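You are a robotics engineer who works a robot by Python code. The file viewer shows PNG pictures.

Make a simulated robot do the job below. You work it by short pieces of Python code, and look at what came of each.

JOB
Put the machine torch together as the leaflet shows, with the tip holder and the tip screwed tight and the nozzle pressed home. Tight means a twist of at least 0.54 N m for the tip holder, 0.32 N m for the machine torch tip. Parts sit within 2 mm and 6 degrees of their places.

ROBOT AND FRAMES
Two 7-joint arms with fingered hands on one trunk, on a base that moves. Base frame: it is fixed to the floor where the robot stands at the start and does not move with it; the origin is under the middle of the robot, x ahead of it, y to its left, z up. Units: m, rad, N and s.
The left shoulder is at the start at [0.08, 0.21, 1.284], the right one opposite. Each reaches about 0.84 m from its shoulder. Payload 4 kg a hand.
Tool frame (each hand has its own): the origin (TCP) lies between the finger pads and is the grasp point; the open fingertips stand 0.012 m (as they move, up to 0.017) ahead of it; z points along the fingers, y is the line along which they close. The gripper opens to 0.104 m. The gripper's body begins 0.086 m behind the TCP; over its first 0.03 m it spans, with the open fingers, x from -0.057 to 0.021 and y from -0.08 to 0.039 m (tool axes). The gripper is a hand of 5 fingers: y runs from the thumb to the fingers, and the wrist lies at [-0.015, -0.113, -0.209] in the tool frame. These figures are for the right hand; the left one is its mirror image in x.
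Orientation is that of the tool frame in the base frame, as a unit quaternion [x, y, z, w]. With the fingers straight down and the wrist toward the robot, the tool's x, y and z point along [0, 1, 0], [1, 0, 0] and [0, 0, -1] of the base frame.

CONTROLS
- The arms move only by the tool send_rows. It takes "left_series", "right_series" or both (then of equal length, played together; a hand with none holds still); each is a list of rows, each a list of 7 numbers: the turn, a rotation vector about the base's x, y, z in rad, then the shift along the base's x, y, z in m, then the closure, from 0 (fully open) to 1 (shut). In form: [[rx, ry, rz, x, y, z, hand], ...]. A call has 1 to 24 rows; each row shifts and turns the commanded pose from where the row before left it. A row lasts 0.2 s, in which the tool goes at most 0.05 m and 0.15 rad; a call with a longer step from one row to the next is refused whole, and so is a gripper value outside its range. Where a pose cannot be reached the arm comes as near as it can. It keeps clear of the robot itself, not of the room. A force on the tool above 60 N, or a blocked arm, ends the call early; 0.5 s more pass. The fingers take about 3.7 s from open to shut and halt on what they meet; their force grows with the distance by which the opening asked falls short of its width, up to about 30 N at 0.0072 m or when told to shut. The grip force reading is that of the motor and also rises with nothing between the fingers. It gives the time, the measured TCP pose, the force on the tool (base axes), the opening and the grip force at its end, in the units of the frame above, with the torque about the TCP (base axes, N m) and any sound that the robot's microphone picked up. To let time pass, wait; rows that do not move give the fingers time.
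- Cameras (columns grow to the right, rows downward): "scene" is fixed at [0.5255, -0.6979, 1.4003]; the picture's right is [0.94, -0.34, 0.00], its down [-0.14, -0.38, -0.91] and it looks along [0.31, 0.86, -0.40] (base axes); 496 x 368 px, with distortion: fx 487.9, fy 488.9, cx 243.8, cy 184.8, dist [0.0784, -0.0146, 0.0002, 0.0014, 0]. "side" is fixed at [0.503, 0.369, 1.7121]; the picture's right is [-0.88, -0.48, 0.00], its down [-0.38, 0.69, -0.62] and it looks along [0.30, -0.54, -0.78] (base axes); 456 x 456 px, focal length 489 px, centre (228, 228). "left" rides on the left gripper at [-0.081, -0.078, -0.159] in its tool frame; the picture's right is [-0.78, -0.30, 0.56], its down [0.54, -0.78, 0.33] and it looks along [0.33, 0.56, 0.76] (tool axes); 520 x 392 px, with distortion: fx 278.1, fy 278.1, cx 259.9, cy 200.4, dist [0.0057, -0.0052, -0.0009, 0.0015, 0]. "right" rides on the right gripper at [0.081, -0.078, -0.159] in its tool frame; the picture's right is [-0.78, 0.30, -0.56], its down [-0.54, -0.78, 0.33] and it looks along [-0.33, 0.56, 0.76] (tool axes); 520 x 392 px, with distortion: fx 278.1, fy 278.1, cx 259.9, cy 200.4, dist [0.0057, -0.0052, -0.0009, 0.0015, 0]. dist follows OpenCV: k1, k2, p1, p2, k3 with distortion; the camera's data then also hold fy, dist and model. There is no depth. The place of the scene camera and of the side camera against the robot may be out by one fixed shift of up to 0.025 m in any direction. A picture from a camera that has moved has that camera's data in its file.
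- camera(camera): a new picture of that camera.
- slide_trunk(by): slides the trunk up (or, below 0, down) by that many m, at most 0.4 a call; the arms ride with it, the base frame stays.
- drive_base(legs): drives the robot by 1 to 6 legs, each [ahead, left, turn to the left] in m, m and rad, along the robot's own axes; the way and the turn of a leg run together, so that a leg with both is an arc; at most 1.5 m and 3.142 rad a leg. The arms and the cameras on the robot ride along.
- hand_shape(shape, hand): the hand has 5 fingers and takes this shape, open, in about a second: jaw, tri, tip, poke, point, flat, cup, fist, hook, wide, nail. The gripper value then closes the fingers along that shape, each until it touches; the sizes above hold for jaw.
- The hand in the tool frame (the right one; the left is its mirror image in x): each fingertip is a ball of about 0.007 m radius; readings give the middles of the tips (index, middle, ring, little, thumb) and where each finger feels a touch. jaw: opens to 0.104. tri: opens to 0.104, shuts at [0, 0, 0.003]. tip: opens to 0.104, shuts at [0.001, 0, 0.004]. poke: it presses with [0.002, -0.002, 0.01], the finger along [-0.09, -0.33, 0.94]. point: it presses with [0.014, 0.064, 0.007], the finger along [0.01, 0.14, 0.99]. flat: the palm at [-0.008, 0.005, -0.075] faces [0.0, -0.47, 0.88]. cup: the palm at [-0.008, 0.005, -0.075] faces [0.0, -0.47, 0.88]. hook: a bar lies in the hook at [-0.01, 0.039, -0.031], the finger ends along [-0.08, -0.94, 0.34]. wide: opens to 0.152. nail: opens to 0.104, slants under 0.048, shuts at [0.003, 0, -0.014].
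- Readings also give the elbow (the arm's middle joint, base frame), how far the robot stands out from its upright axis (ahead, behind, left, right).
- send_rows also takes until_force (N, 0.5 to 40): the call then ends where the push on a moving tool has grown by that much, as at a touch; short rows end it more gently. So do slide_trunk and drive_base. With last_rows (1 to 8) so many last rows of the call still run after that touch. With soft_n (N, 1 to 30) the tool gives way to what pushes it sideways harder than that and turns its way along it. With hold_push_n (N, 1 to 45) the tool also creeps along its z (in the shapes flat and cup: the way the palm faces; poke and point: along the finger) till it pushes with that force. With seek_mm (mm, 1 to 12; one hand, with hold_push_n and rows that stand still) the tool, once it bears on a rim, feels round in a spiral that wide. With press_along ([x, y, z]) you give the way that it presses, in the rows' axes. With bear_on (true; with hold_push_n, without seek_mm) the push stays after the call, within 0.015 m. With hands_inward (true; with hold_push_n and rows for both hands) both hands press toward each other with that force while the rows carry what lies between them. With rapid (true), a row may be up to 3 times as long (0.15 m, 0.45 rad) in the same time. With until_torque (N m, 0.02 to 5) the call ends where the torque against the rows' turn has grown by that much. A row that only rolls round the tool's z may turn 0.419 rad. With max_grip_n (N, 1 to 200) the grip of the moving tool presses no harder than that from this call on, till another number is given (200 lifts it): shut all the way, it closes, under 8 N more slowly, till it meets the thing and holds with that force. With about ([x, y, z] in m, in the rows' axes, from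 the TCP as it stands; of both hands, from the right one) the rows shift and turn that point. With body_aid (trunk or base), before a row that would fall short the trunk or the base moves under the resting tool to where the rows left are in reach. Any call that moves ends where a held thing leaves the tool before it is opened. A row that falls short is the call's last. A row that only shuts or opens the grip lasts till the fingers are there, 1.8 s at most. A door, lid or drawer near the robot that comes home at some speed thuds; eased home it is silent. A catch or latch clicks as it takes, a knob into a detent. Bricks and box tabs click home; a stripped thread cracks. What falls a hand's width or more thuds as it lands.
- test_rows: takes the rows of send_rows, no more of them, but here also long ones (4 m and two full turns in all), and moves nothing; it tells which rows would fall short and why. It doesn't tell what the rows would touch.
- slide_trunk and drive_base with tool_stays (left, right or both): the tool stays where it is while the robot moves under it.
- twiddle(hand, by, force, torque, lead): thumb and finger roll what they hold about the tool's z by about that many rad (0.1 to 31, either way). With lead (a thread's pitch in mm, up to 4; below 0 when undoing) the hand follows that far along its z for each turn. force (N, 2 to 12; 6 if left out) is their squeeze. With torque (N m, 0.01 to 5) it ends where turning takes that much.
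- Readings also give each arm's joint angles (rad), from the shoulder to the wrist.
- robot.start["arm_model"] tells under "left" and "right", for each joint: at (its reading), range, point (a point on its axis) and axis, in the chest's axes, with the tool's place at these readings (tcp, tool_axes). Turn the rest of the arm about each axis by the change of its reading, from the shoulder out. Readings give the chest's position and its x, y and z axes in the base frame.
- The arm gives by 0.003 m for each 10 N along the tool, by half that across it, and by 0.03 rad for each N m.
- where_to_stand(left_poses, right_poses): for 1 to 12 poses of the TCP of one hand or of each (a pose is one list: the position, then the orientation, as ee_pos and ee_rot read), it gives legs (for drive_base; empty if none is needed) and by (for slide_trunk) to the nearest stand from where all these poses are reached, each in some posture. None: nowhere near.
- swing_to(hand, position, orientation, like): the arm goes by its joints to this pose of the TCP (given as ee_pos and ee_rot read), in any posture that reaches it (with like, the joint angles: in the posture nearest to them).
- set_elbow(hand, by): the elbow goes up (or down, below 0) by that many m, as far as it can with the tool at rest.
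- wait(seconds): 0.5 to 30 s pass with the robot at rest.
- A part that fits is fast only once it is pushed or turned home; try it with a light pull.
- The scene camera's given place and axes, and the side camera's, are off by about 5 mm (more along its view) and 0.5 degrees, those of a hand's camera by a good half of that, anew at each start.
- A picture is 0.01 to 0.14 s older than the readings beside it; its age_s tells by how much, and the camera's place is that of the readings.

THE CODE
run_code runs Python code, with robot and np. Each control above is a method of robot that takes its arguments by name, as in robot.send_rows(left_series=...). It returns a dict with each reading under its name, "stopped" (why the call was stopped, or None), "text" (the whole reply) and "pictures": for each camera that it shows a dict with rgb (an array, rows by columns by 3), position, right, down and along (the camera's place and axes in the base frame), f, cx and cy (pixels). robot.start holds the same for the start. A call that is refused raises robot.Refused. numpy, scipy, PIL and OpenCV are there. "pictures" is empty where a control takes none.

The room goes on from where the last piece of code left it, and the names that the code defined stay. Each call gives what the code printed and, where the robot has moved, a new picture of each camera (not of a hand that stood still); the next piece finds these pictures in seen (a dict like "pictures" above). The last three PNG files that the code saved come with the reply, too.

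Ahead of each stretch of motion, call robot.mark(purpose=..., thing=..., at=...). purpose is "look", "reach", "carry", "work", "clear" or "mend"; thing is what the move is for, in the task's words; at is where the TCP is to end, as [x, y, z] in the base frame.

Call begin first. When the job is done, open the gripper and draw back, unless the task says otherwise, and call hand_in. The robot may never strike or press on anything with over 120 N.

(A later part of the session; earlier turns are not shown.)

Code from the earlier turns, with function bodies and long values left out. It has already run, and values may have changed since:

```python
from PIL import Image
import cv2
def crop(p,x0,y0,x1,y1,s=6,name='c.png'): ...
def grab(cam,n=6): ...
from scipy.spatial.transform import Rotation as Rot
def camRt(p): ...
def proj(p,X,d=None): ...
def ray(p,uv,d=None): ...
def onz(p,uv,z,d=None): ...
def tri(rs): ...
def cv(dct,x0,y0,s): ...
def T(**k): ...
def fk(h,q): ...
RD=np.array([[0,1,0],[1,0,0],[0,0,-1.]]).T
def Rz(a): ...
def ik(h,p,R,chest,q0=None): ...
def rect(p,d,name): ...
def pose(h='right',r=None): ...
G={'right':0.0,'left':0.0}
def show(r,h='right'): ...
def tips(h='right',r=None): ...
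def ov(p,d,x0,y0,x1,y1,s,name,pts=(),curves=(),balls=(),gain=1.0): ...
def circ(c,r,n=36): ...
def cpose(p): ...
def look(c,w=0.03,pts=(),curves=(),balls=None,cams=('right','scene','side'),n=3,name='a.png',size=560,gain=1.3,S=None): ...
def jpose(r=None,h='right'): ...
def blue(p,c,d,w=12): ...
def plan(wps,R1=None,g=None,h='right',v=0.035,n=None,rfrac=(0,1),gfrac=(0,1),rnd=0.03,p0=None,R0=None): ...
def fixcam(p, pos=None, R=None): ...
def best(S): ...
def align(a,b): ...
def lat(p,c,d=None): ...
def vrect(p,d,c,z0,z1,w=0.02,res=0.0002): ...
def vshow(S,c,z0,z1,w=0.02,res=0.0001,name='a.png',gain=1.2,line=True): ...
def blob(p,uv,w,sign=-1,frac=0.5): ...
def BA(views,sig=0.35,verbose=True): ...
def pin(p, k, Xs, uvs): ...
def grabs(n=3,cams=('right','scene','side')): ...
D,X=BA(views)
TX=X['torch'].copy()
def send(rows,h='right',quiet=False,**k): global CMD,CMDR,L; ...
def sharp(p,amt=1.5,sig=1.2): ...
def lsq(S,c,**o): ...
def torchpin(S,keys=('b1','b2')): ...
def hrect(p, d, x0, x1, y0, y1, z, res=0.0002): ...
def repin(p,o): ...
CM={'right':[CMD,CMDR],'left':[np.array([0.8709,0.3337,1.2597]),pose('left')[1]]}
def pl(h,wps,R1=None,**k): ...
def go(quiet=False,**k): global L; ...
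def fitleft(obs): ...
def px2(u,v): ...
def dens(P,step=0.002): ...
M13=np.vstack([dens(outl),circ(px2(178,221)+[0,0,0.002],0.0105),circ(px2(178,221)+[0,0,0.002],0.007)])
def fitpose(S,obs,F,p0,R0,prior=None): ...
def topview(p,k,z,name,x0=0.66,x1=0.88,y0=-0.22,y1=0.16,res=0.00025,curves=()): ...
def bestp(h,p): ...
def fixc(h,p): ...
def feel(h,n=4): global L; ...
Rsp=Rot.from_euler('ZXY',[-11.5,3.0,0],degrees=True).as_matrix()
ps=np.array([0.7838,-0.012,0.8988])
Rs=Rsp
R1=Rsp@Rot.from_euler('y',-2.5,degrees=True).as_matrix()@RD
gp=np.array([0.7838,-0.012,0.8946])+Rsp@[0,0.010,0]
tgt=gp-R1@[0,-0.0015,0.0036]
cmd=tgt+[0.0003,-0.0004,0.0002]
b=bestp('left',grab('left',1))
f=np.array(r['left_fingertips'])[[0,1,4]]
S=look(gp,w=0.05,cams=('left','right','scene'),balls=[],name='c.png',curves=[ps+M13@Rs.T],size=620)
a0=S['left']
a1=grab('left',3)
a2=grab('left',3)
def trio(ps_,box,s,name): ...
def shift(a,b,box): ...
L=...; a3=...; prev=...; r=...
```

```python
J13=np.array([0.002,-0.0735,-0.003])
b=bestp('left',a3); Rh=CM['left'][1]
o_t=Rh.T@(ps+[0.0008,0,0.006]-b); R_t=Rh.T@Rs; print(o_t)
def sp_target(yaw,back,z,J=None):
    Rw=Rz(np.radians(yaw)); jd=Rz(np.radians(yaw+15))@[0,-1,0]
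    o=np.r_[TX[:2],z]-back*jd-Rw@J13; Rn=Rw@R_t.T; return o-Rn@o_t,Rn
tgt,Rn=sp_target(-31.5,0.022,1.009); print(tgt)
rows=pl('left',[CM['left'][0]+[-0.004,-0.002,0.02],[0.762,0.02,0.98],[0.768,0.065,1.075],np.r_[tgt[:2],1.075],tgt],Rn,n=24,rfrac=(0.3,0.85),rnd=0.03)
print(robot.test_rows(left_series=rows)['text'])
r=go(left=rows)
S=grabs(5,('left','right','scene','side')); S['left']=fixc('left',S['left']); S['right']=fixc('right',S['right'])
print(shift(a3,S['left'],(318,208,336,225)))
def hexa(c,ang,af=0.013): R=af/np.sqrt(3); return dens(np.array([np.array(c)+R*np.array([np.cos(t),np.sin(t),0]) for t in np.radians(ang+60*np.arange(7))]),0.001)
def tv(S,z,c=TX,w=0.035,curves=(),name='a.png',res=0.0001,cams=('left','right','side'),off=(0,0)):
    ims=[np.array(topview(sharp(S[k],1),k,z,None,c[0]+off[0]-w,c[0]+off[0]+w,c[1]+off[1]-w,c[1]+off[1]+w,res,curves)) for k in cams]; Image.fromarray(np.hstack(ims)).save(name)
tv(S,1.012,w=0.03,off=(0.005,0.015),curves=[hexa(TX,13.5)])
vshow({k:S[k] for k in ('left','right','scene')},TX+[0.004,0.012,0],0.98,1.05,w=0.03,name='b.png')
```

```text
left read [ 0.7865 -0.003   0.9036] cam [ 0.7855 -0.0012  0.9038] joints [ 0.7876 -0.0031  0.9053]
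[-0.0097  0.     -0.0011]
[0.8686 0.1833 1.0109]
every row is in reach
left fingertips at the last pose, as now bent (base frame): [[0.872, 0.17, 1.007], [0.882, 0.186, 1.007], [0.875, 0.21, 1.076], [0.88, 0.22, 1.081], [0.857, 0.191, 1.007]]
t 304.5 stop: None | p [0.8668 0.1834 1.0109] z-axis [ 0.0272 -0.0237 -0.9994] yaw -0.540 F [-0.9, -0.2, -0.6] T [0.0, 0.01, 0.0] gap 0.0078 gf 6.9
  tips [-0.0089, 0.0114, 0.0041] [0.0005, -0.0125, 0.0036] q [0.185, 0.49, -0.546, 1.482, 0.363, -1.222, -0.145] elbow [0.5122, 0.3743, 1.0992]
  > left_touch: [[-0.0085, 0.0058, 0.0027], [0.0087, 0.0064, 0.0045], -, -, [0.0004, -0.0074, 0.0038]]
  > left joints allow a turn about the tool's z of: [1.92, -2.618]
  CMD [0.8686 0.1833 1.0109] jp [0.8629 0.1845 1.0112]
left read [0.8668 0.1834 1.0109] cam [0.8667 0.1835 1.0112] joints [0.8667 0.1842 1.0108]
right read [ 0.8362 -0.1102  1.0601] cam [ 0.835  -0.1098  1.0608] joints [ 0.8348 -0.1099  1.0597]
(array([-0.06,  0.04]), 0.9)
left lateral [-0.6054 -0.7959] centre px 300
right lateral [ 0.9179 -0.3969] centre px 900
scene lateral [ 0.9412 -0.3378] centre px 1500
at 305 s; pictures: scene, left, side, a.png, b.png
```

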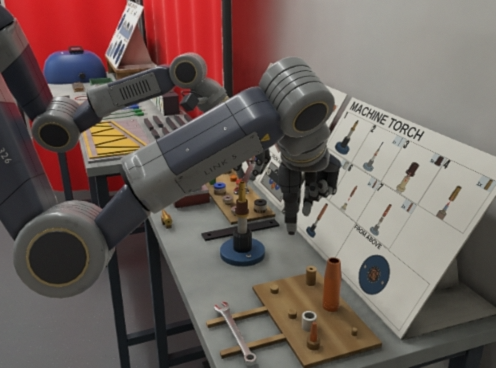

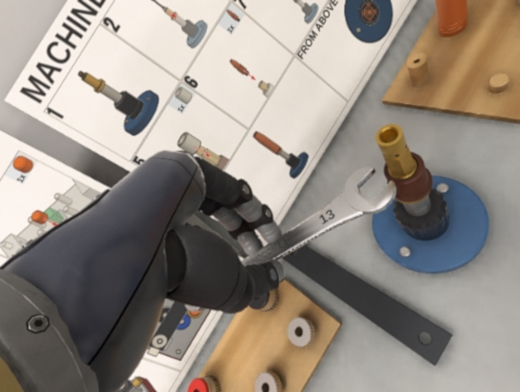

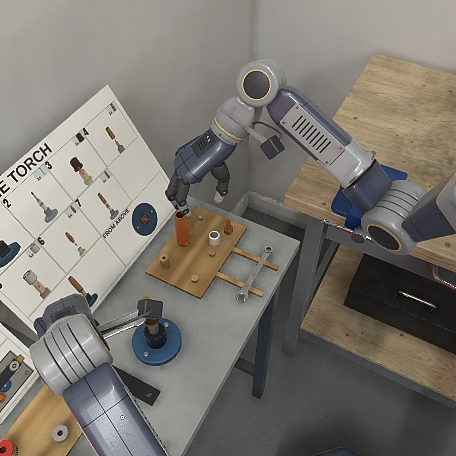

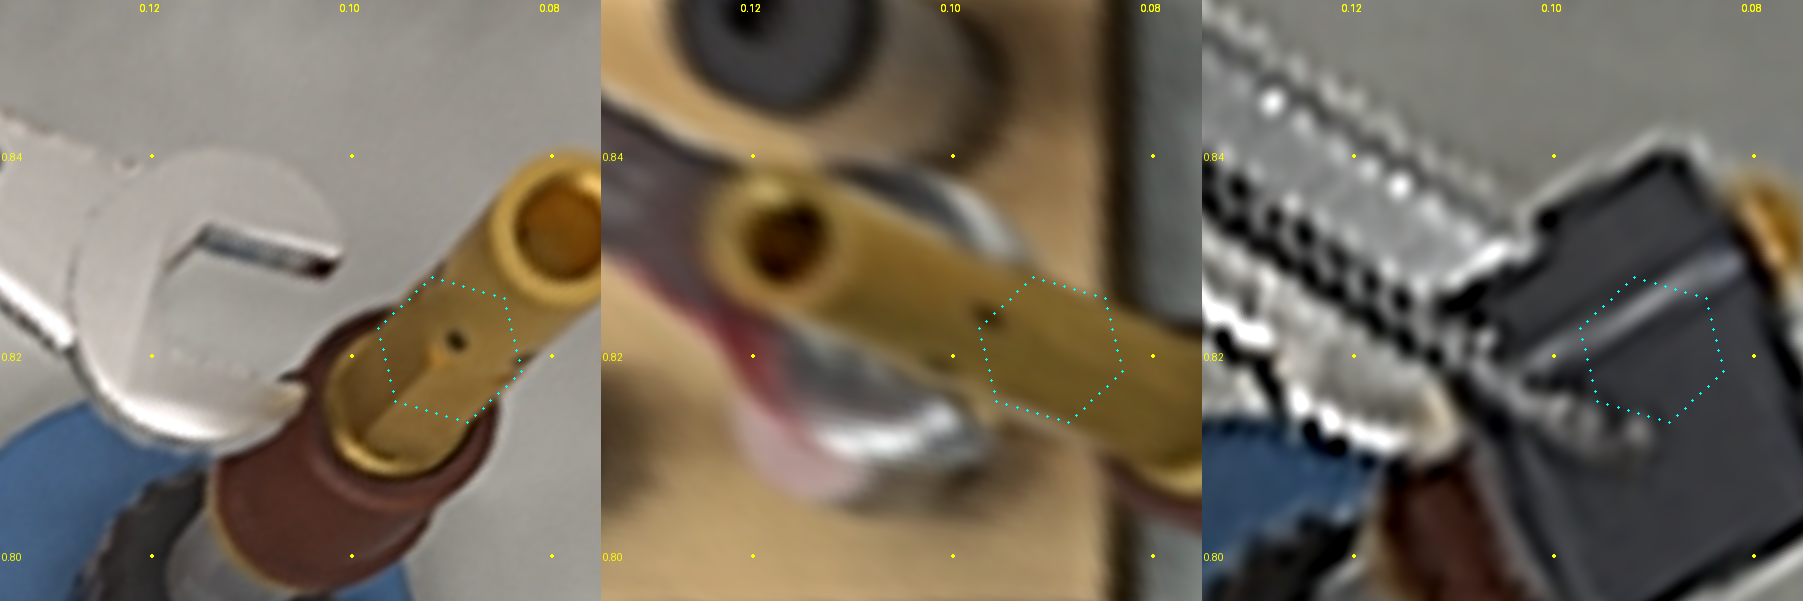

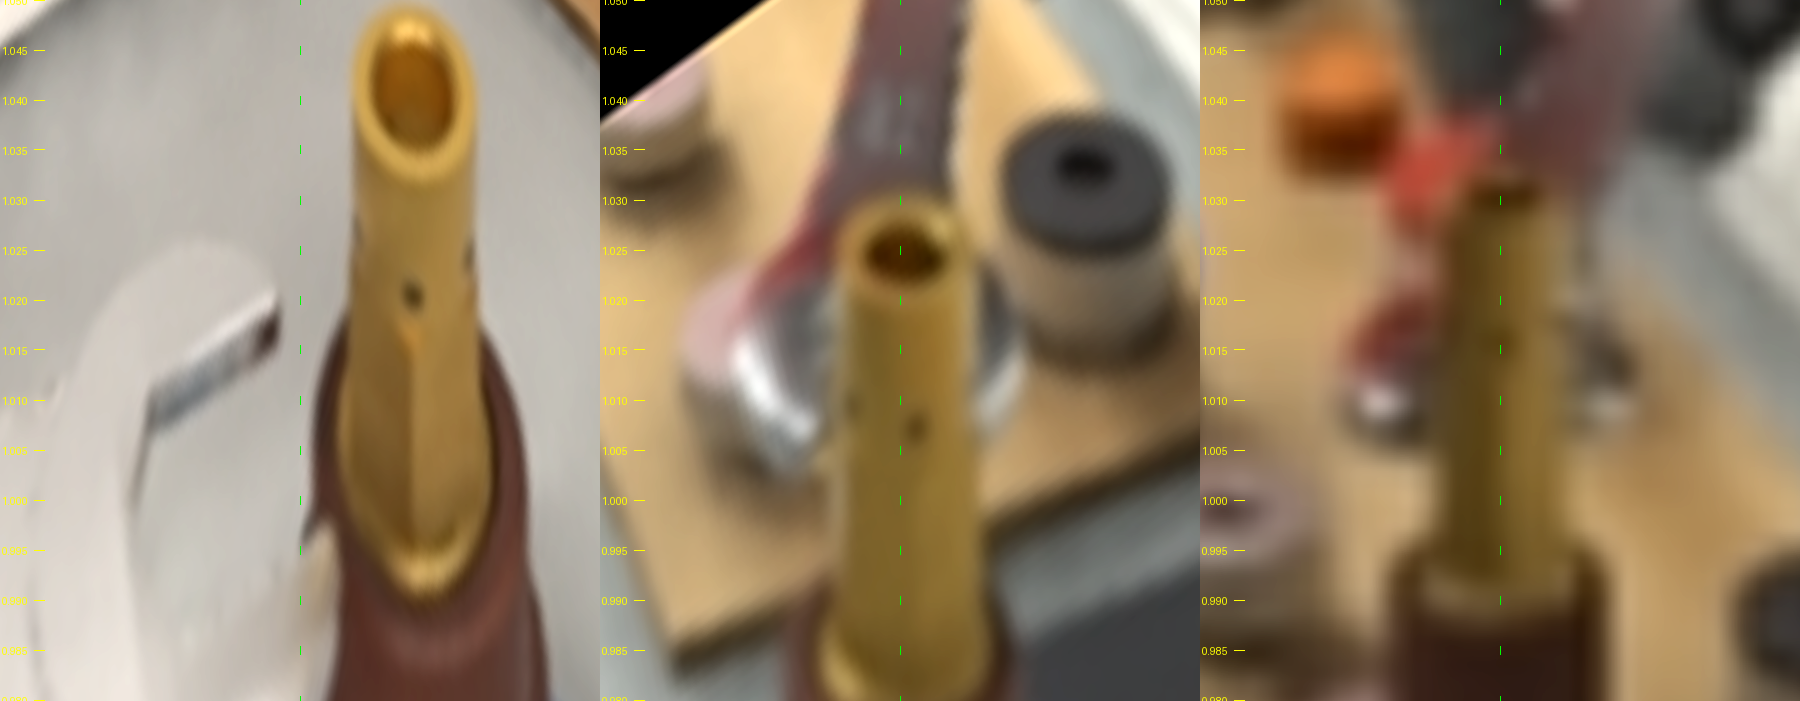

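```python
def ring_center(p,k,c,w=0.012):
    return None
def leftpin(S,top=None):
    p=S['left']; ks=[];uv=[]
    for k in ('b1','b2'):
        u0=proj(p,X[k],D['left'])[0]; u=blob(p,u0,8,1,0.4); c=p['rgb'][int(u[1]),int(u[0])].astype(int)
        if np.linalg.norm(u-u0)<4.5 and c[0]>100: ks.append(X[k]); uv.append(u)
    if top is not None: ks.append(top[0]); uv.append(top[1])
    print(len(ks),'pins'); S['left']=pin(p,'left',ks,uv); print((proj(S['left'],np.array(ks),D['left'])-np.array(uv)).round(2).tolist()); return S
# holder's top as seen in the last top view
q=np.array([TX[0]+0.035-228*0.0001,TX[1]+0.045-558*0.0001,1.012]); uvt=proj(S['left'],q,D['left'])[0]
S=leftpin(S,(X['thtop'],uvt)); S=torchpin(S,('b1',)); S16=S
b=S['left']['tcp']; Rh=pose('left')[1]; o=b+Rh@o_t; Rw=Rh@R_t
tv(S,1.012,w=0.035,off=(0.012,0.025),curves=[hexa(TX,13.5)],res=0.00008,cams=('left','right'))
ov(S['left'],D['left'],340,110,470,270,7,'b.png',[X['thtop'],X['b1'],X['b2']],curves=[circ(X['thtop'],0.0062),hexa(np.r_[TX[:2],0.9995],13.5),hexa(np.r_[TX[:2],1.018],13.5)])
```

```text
3 pins
pin shift [-0.0006 -0.0002  0.001 ]
[[-0.6, 0.38], [0.19, 0.18], [0.24, -0.33]]
pin shift [0.0007 0.0005 0.0005]
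at 305 s; pictures: a.png, b.png
```

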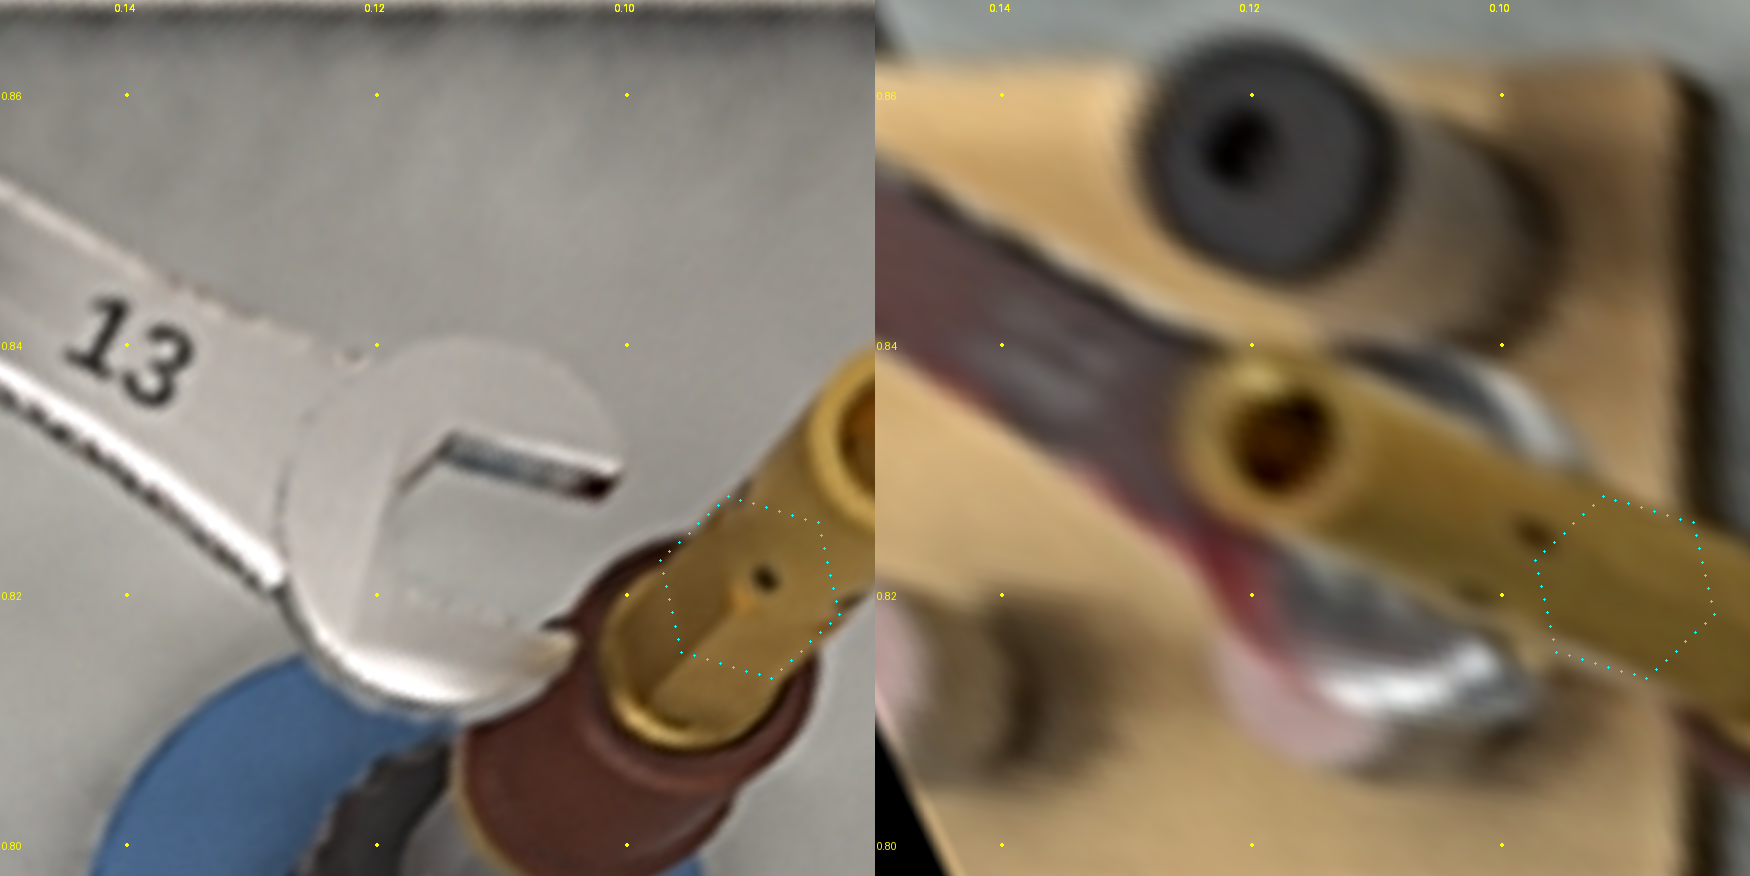

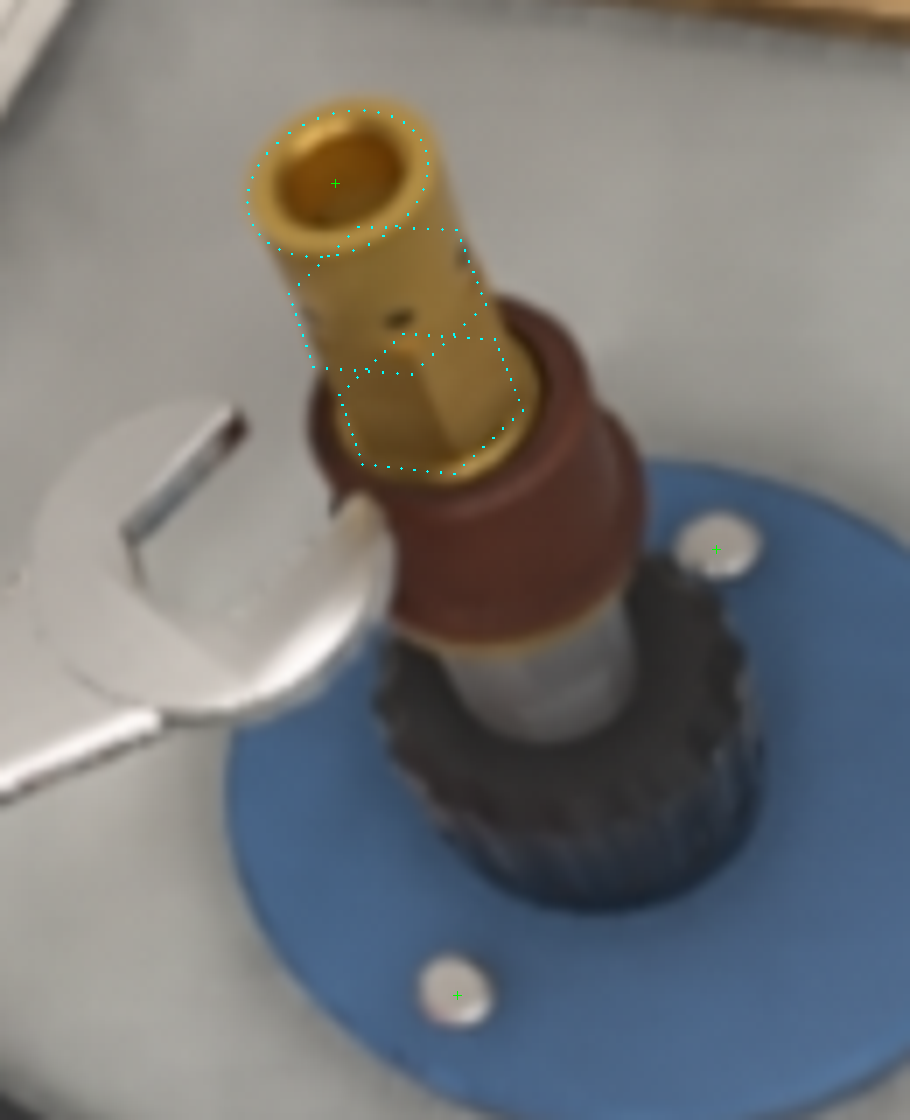

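```python
mouth=np.array([TX[0]+0.047-538*0.00008,TX[1]+0.06-604*0.00008,1.007]); jd=Rz(np.radians(-16.5))@[0,-1,0]
dR=Rz(np.radians(-2.7)); b=S['left']['tcp']
d=(mouth+dR@(b-mouth))-b+[-0.0004,0.0001,0.001]+0.004*jd
robot.mark(purpose='work',thing='tip holder',at=(b+d+0.016*jd).tolist())
r=go(left=pl('left',[CM['left'][0]+d],dR@CM['left'][1],n=4))
def shot(z=1.011,ang=13.5,af=0.013,off=(0.004,0.01)):
    S=grabs(4,('left','right','scene')); S['left']=fixc('left',S['left']); S=leftpin(S); S['right']=S16['right']|{'rgb':S['right']['rgb']}
    tv(S,z,w=0.03,off=off,curves=[hexa(TX,ang,af)],res=0.00008,cams=('left','right')); print(shift(a3,S['left'],(318,208,336,225))); return S
S=shot()
```

```text
t 305.7 stop: None | p [0.8698 0.1791 1.0112] z-axis [ 0.0338 -0.0251 -0.9991] yaw -0.592 F [0.5, 0.0, -0.6] T [0.01, 0.0, 0.01] gap 0.0078 gf 7.3
  tips [-0.0089, 0.0114, 0.0041] [0.0005, -0.0125, 0.0036] q [0.182, 0.511, -0.548, 1.457, 0.403, -1.215, -0.195] elbow [0.5195, 0.3757, 1.1047]
  > left_touch: [[-0.0093, 0.006, 0.0027], [0.0093, 0.0058, 0.0049], -, -, [-0.0002, -0.0073, 0.0042]]
  > left joints allow a turn about the tool's z of: [1.92, -2.618]
  CMD [0.8709 0.1775 1.0119] jp [0.8665 0.1798 1.0125]
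left read [0.8698 0.1791 1.0112] cam [0.8708 0.1784 1.0123] joints [0.8703 0.1795 1.0121]
2 pins
pin shift [-0.0005 -0.0006 -0.0004]
[[-0.46, -0.18], [0.48, 0.17]]
(array([-0.08,  0.06]), 0.89)
at 306 s; pictures: scene, left, side, a.png
```

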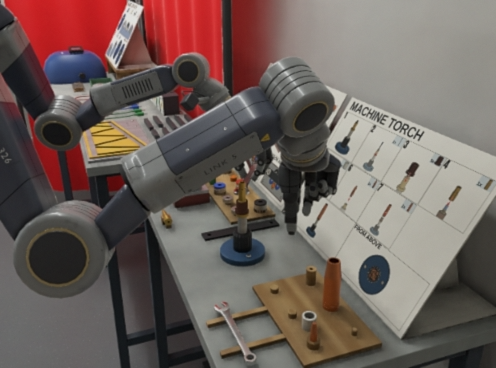

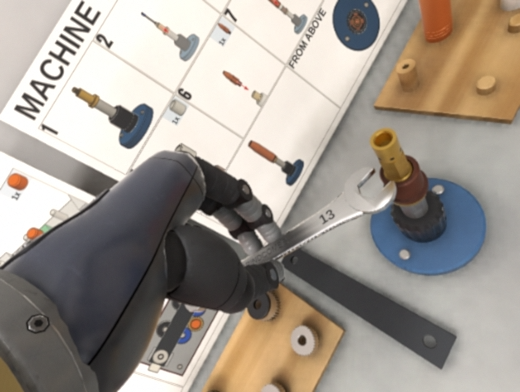

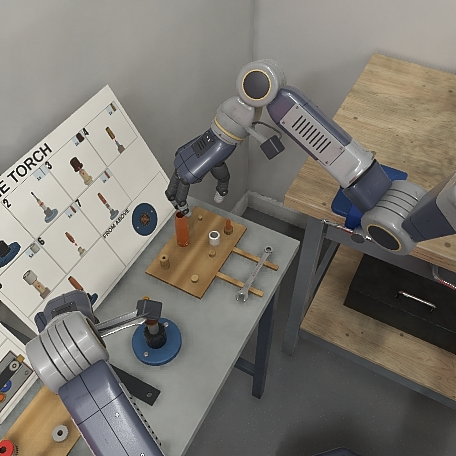

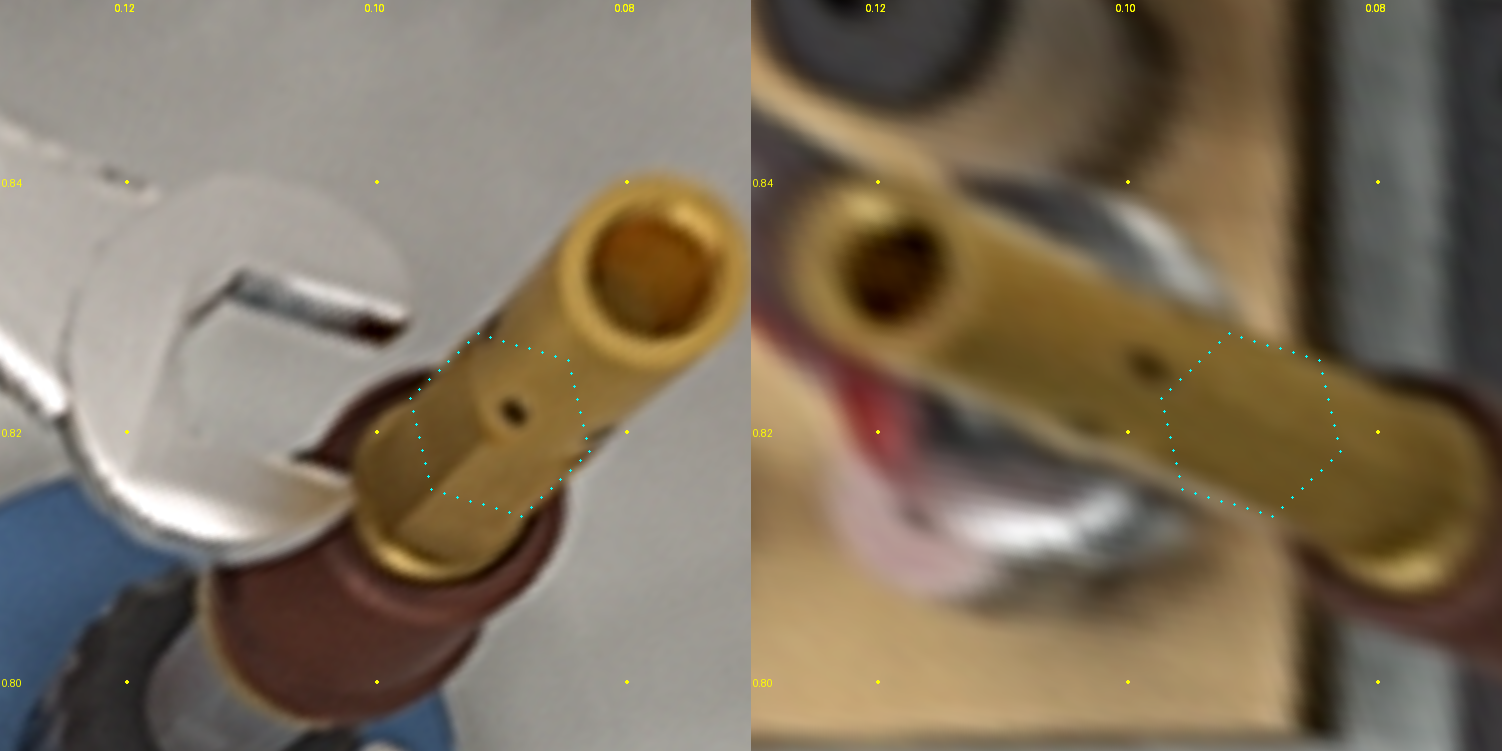

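```python
rows=[[0,0,0,*(jd*0.001+[0.0001,0,0]),1]]*3+[[0,0,0,*(jd*0.001),1]]*14
r=go(left=rows,until_force=3)
S=shot()
```

```text
t 308.0 stop: stopped in row 9 (left hand): the force on the tool changed by as much as was asked; the commanded pose now lies on the row's line, as far along as the tool got | p [0.8694 0.1726 1.0106] z-axis [ 0.0338 -0.0251 -0.9991] yaw -0.592 F [-0.5, -0.4, -0.8] T [0.04, 0.0, -0.04] gap 0.0095 gf 6.6
  tips [-0.0096, 0.0118, 0.0034] [0.0005, -0.0125, 0.0036] q [0.169, 0.511, -0.552, 1.457, 0.394, -1.211, -0.18] elbow [0.5217, 0.3732, 1.1061]
  > left_touch: [[-0.009, 0.0065, 0.0031], [0.0076, 0.0063, 0.0045], -, -, [0.0006, -0.0071, 0.0034]]
  > left joints allow a turn about the tool's z of: [1.92, -2.618]
  > stopped in row 9 (left hand): the force on the tool changed by as much as was asked; the commanded pose now lies on the row's line, as far along as the tool got
  CMD [0.8697 0.1725 1.0119] jp [0.8651 0.1732 1.0124]
left read [0.8694 0.1726 1.0106] cam [0.8677 0.1728 1.0121] joints [0.8689 0.1729 1.012 ]
2 pins
pin shift [ 0.0001 -0.0004  0.    ]
[[-0.33, -0.16], [0.32, 0.15]]
(array([0.26, 0.95]), 0.9)
at 308 s; pictures: scene, left, side, a.png
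```

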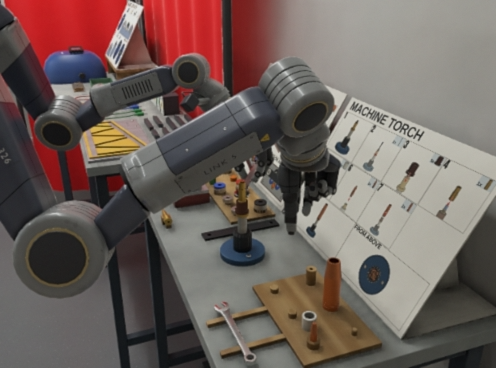

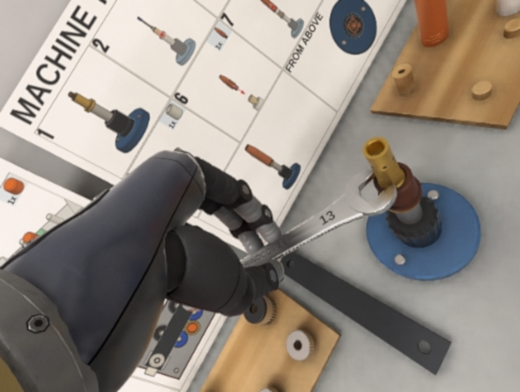

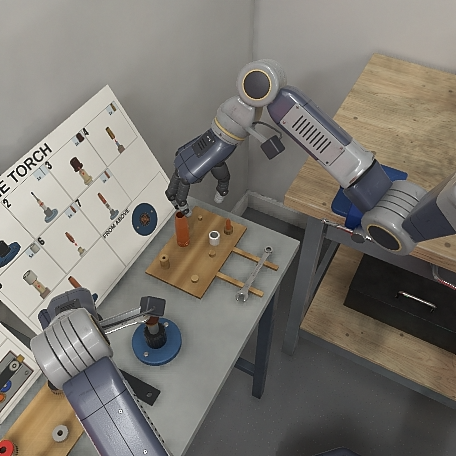

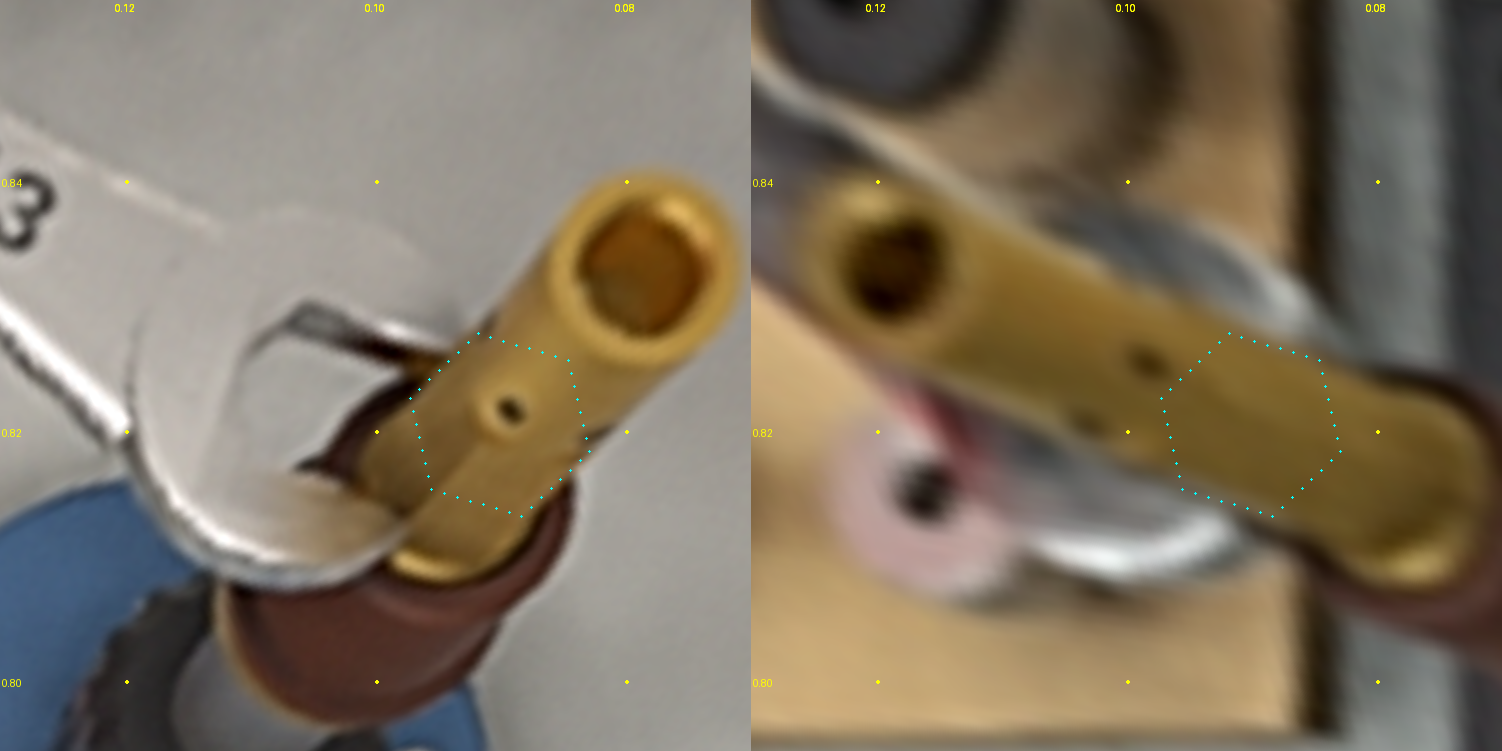

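```python
S17=grabs(10,('left','right','scene')); S17['left']=S['left']|{'rgb':S17['left']['rgb']}; S17['right']=S['right']|{'rgb':S17['right']['rgb']}
m=feel('left',4)
# head model: circle and jaw faces about the jaw's seat centre
def headmodel(c,ang,R=0.0145,w=0.0135,zt=0.003,tipy=0.008):
    Rw=Rz(np.radians(ang)); out=[]
    t=np.linspace(0,2*np.pi,70); cc=np.c_[R*np.sin(t),R*np.cos(t)+0.002,0*t]; cc=cc[(np.abs(cc[:,0])>w/2)|(cc[:,1]>0)]
    jw=dens(np.array([[w/2,-tipy,0],[w/2,w*0.289,0],[0,w*0.577,0],[-w/2,w*0.289,0],[-w/2,-tipy,0]]),0.001)
    return [c+(np.vstack([cc,jw])+[0,0,z])@Rw.T for z in (zt,-zt)]
hc=np.r_[TX[:2],1.0065]-jd*0.0127
S=look(hc,w=0.025,cams=('left','right','scene'),balls=[],name='a.png',S={k:sharp(v,1) for k,v in S17.items()},curves=headmodel(hc,-16.5)+[hexa(np.r_[TX[:2],1.0095],13.5),circ(X['thtop'],0.0062)],size=640,gain=1.1)
S=look(hc,w=0.025,cams=('left','right','scene'),balls=[],name='b.png',S=S,size=640,gain=1.1)
```

```text
F,T [-0.035  0.042 -0.788  0.008  0.005 -0.025] gap 0.0095 gf 6.5
touch [[-0.0093, 0.0065, 0.0031], [0.0076, 0.0061, 0.0041], [0.0, -0.007, 0.0029]] [4 4 0 0 4]
tips  [[-0.0096, 0.0118, 0.0034], [0.0083, 0.0105, 0.004], [0.0005, -0.0125, 0.0036]]
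left x0,y0,s 331 147 7 offset 0
right x0,y0,s 136 23 12 offset 640
scene x0,y0,s 228 180 24 offset 1280
left x0,y0,s 331 147 7 offset 0
right x0,y0,s 136 23 12 offset 640
scene x0,y0,s 228 180 24 offset 1280
at 310 s; pictures: scene, side, a.png, b.png
```

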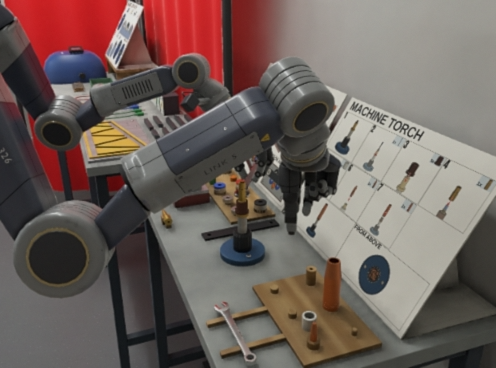

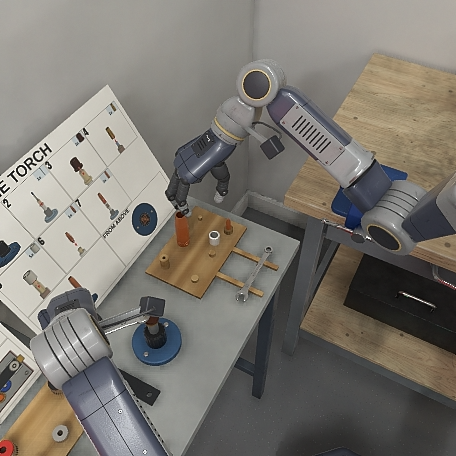

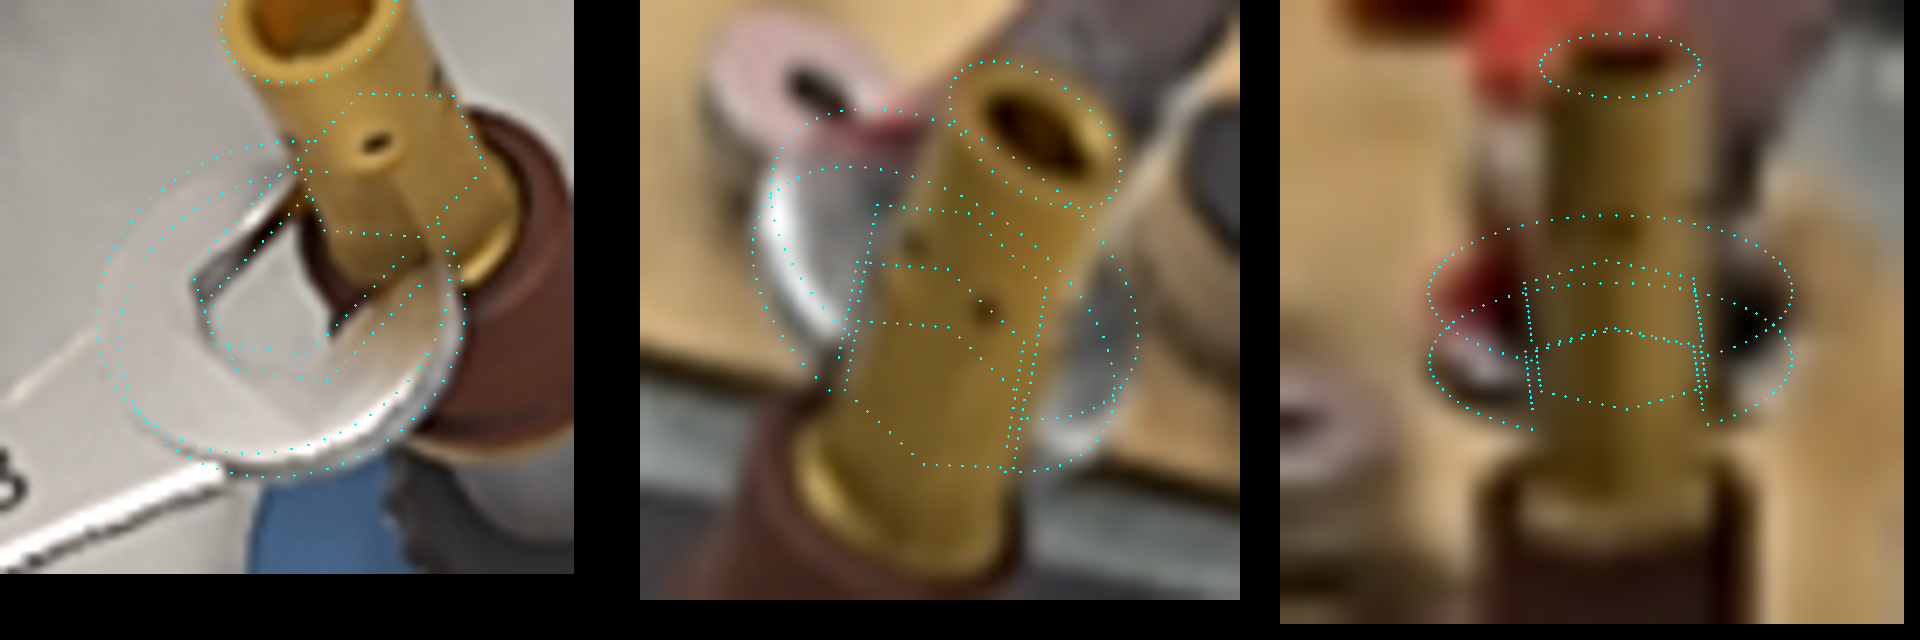

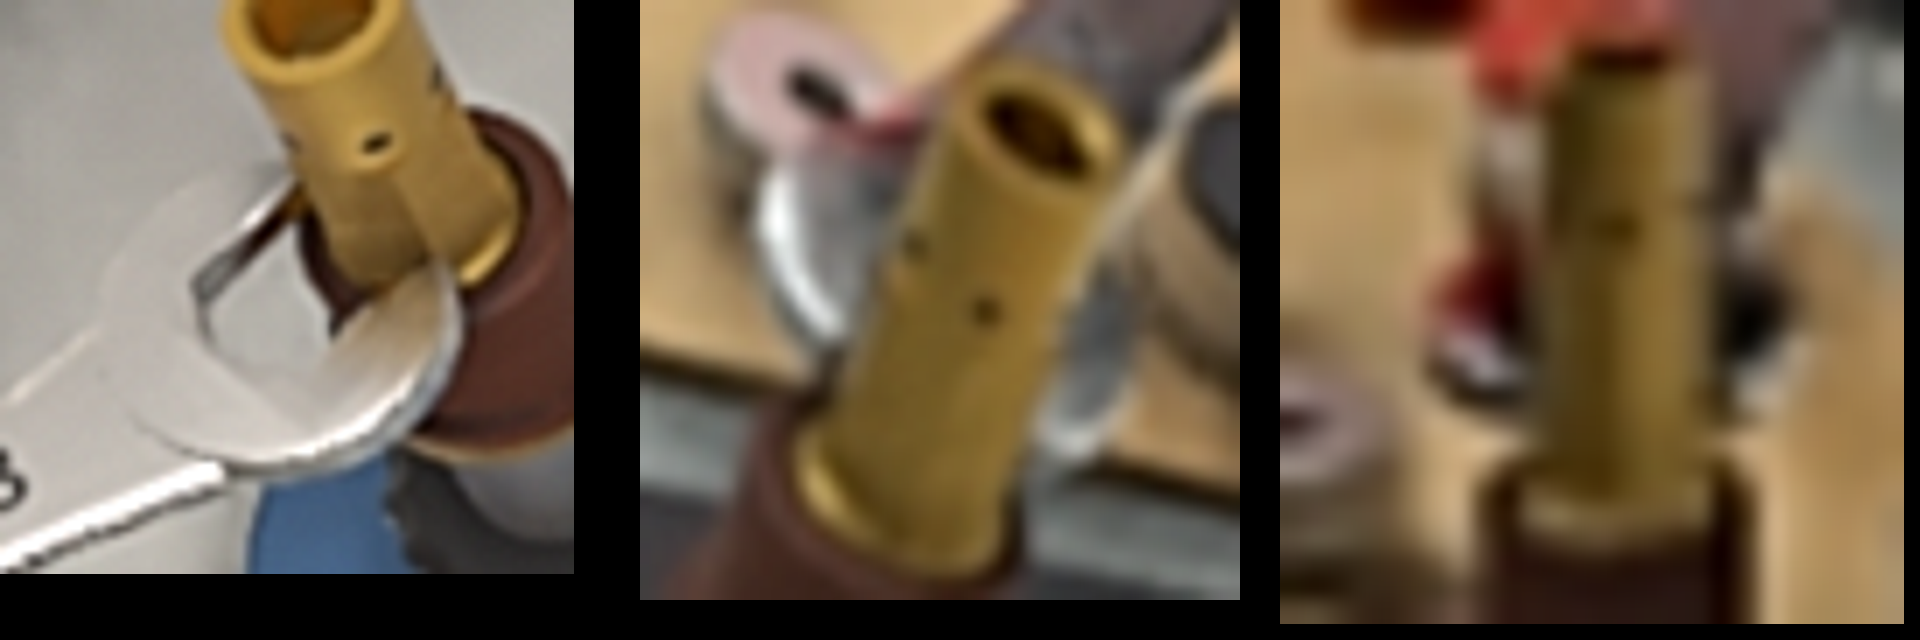

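```python
ld=Rz(np.radians(-16.5))@[1,0,0]
r=go(left=[[0,0,0,*(ld*0.0003+[0,0,0.0005]),1]]*2+[[0,0,0,*(jd*0.0008),1]]*15,until_force=3)
S=shot(1.0105)
```

```text
t 313.7 stop: stopped in row 16 (left hand): the force on the tool changed by as much as was asked; the commanded pose now lies on the row's line, as far along as the tool got | p [0.868  0.1661 1.0121] z-axis [ 0.0338 -0.0251 -0.9991] yaw -0.592 F [-0.9, 2.9, 0.2] T [0.03, -0.02, -0.02] gap 0.0104 gf 6.6
  tips [-0.0081, 0.0111, 0.0032] [0.0004, -0.0144, 0.0028] q [0.15, 0.515, -0.553, 1.457, 0.382, -1.213, -0.157] elbow [0.519, 0.3686, 1.1051]
  > left_touch: [[-0.0077, 0.006, 0.0025], [0.0094, 0.0053, 0.0031], -, -, [-0.0001, -0.008, 0.0038]]
  > left joints allow a turn about the tool's z of: [1.92, -2.618]
  > stopped in row 16 (left hand): the force on the tool changed by as much as was asked; the commanded pose now lies on the row's line, as far along as the tool got
  CMD [0.8684 0.166  1.0129] jp [0.8637 0.1667 1.0136]
left read [0.868  0.1661 1.0121] cam [0.8679 0.1659 1.013 ] joints [0.8675 0.1664 1.0132]
2 pins
pin shift [-0.001  -0.0011 -0.0004]
[[-0.19, -0.05], [0.24, 0.04]]
(array([0.18, 2.55]), 0.89)
at 314 s; pictures: scene, left, side, a.png
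```

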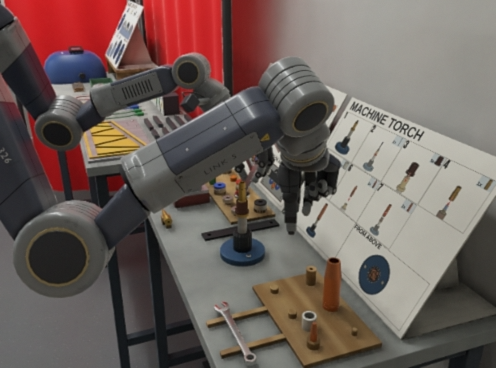

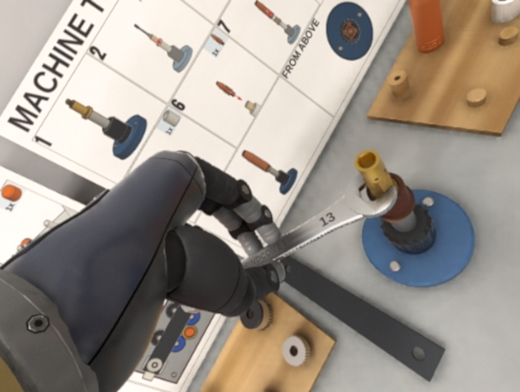

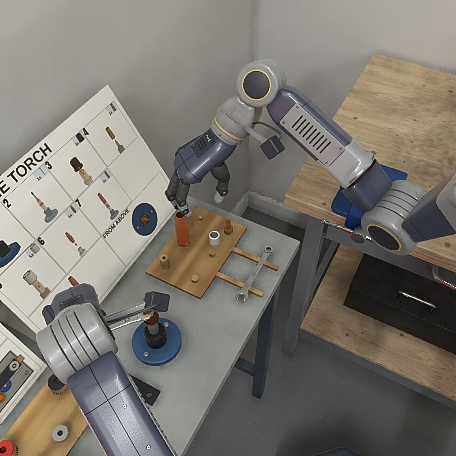

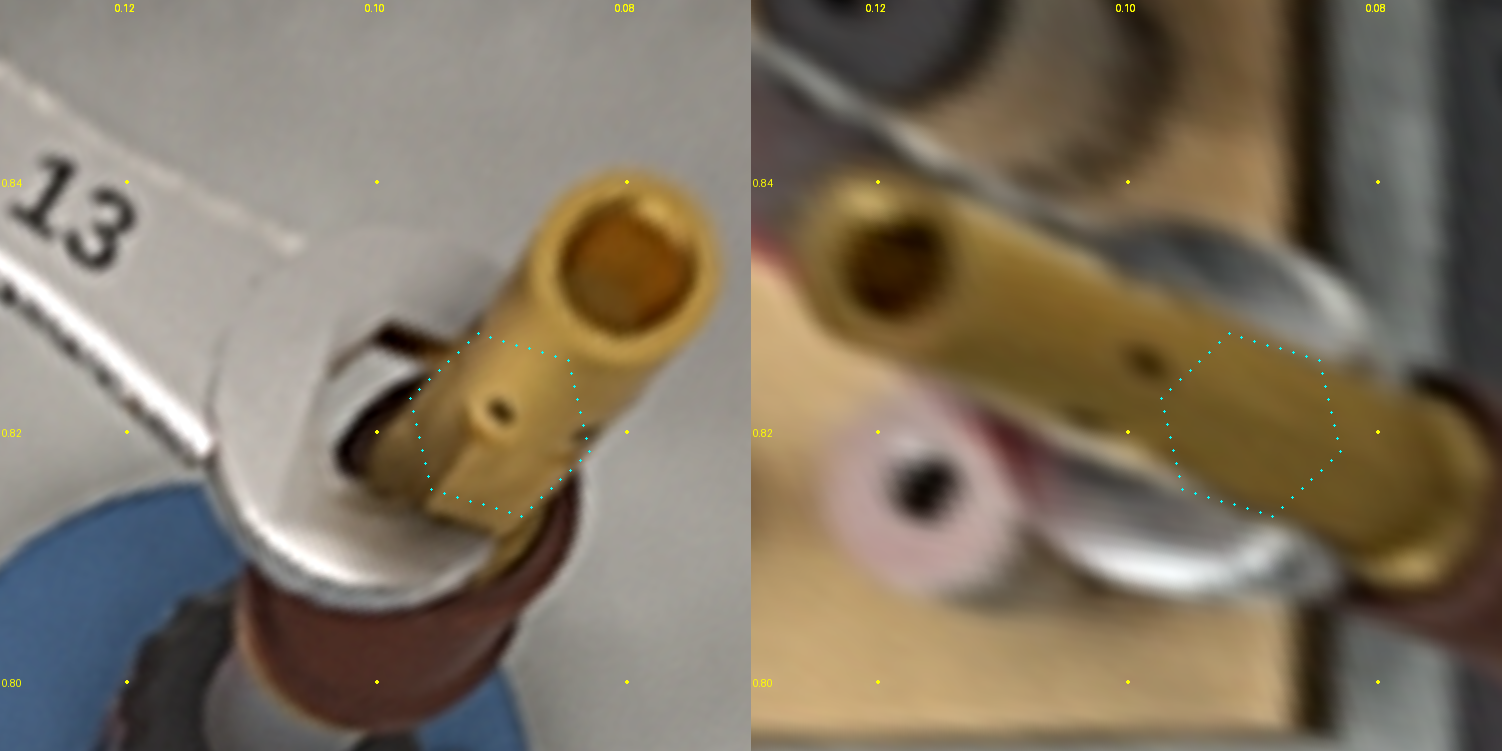

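```python
m=feel('left',2)
def swing(h,ang,n=3,extra=np.zeros(3),c=None):
    c=np.r_[TX[:2],0] if c is None else c; p=CM[h][0].copy(); rows=[]
    for i in range(n):
        q=c+Rz(ang/n)@(p-c); rows.append([0,0,ang/n,*(q-p+extra/n),G[h]]); p=q
    return rows
def axT(h,r=None,F=None):
    r=r or L; F=np.array(r.get(h+'_mean force',r[h+'_ft_force'])); d=pose(h,r)[0]-TX; u=d[:2]/np.linalg.norm(d[:2])
    t=d[0]*F[1]-d[1]*F[0]; print('  twist on part %.3f (force %.3f + hand %.2f), radial %.2f, Fz %.2f'%(t+r[h+'_torque'][2],t,r[h+'_torque'][2],u@F[:2],F[2])); return t+r[h+'_torque'][2]
axT('left')
Z=lambda h,n=3:[[0,0,0,0,0,0,G[h]]]*n
r=go(left=swing('left',np.radians(1.7))+Z('left',4)); axT('left')
S=shot(1.0105)
```

```text
F,T [-0.88   2.33  -1.05   0.035  0.02   0.01 ] gap 0.0095 gf 7.1
touch [[-0.0078, 0.0052, 0.0024], [0.0088, 0.0048, 0.0034], [0.0005, -0.008, 0.0034]] [2 2 0 0 2]
tips  [[-0.0081, 0.0111, 0.0032], [0.0088, 0.0112, 0.0038], [0.0004, -0.0144, 0.0028]]
  twist on part 0.207 (force 0.207 + hand 0.00), radial 1.71, Fz -1.02
t 316.2 stop: None | p [0.8661 0.1662 1.0135] z-axis [ 0.0331 -0.0229 -0.9992] yaw -0.566 F [0.5, 0.7, -0.3] T [0.03, -0.02, -0.04] gap 0.0088 gf 7.0
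  tips [-0.0094, 0.0108, 0.0046] [0.0003, -0.0123, 0.0026] q [0.148, 0.506, -0.553, 1.473, 0.356, -1.218, -0.124] elbow [0.5175, 0.37, 1.1023]
  > left_mean force: [0.06, 0.96, -0.74]
  > left_touch: [[-0.0089, 0.0061, 0.0038], [0.0086, 0.0067, 0.0047], -, -, [0.0003, -0.0078, 0.0023]]
  > right_mean force: [0.04, 0.07, -0.03]
  > left joints allow a turn about the tool's z of: [1.92, -2.618]
  CMD [0.8661 0.1674 1.0129] jp [0.8624 0.1679 1.0145]
  twist on part -0.001 (force 0.039 + hand -0.04), radial 0.85, Fz -0.74
left read [0.8661 0.1662 1.0135] cam [0.8658 0.1659 1.0137] joints [0.8662 0.1676 1.0141]
2 pins
pin shift [-0.0005 -0.0004 -0.0001]
[[-0.17, -0.09], [0.19, 0.08]]
(array([0.98, 2.55]), 0.88)
at 316 s; pictures: scene, side, a.png
```

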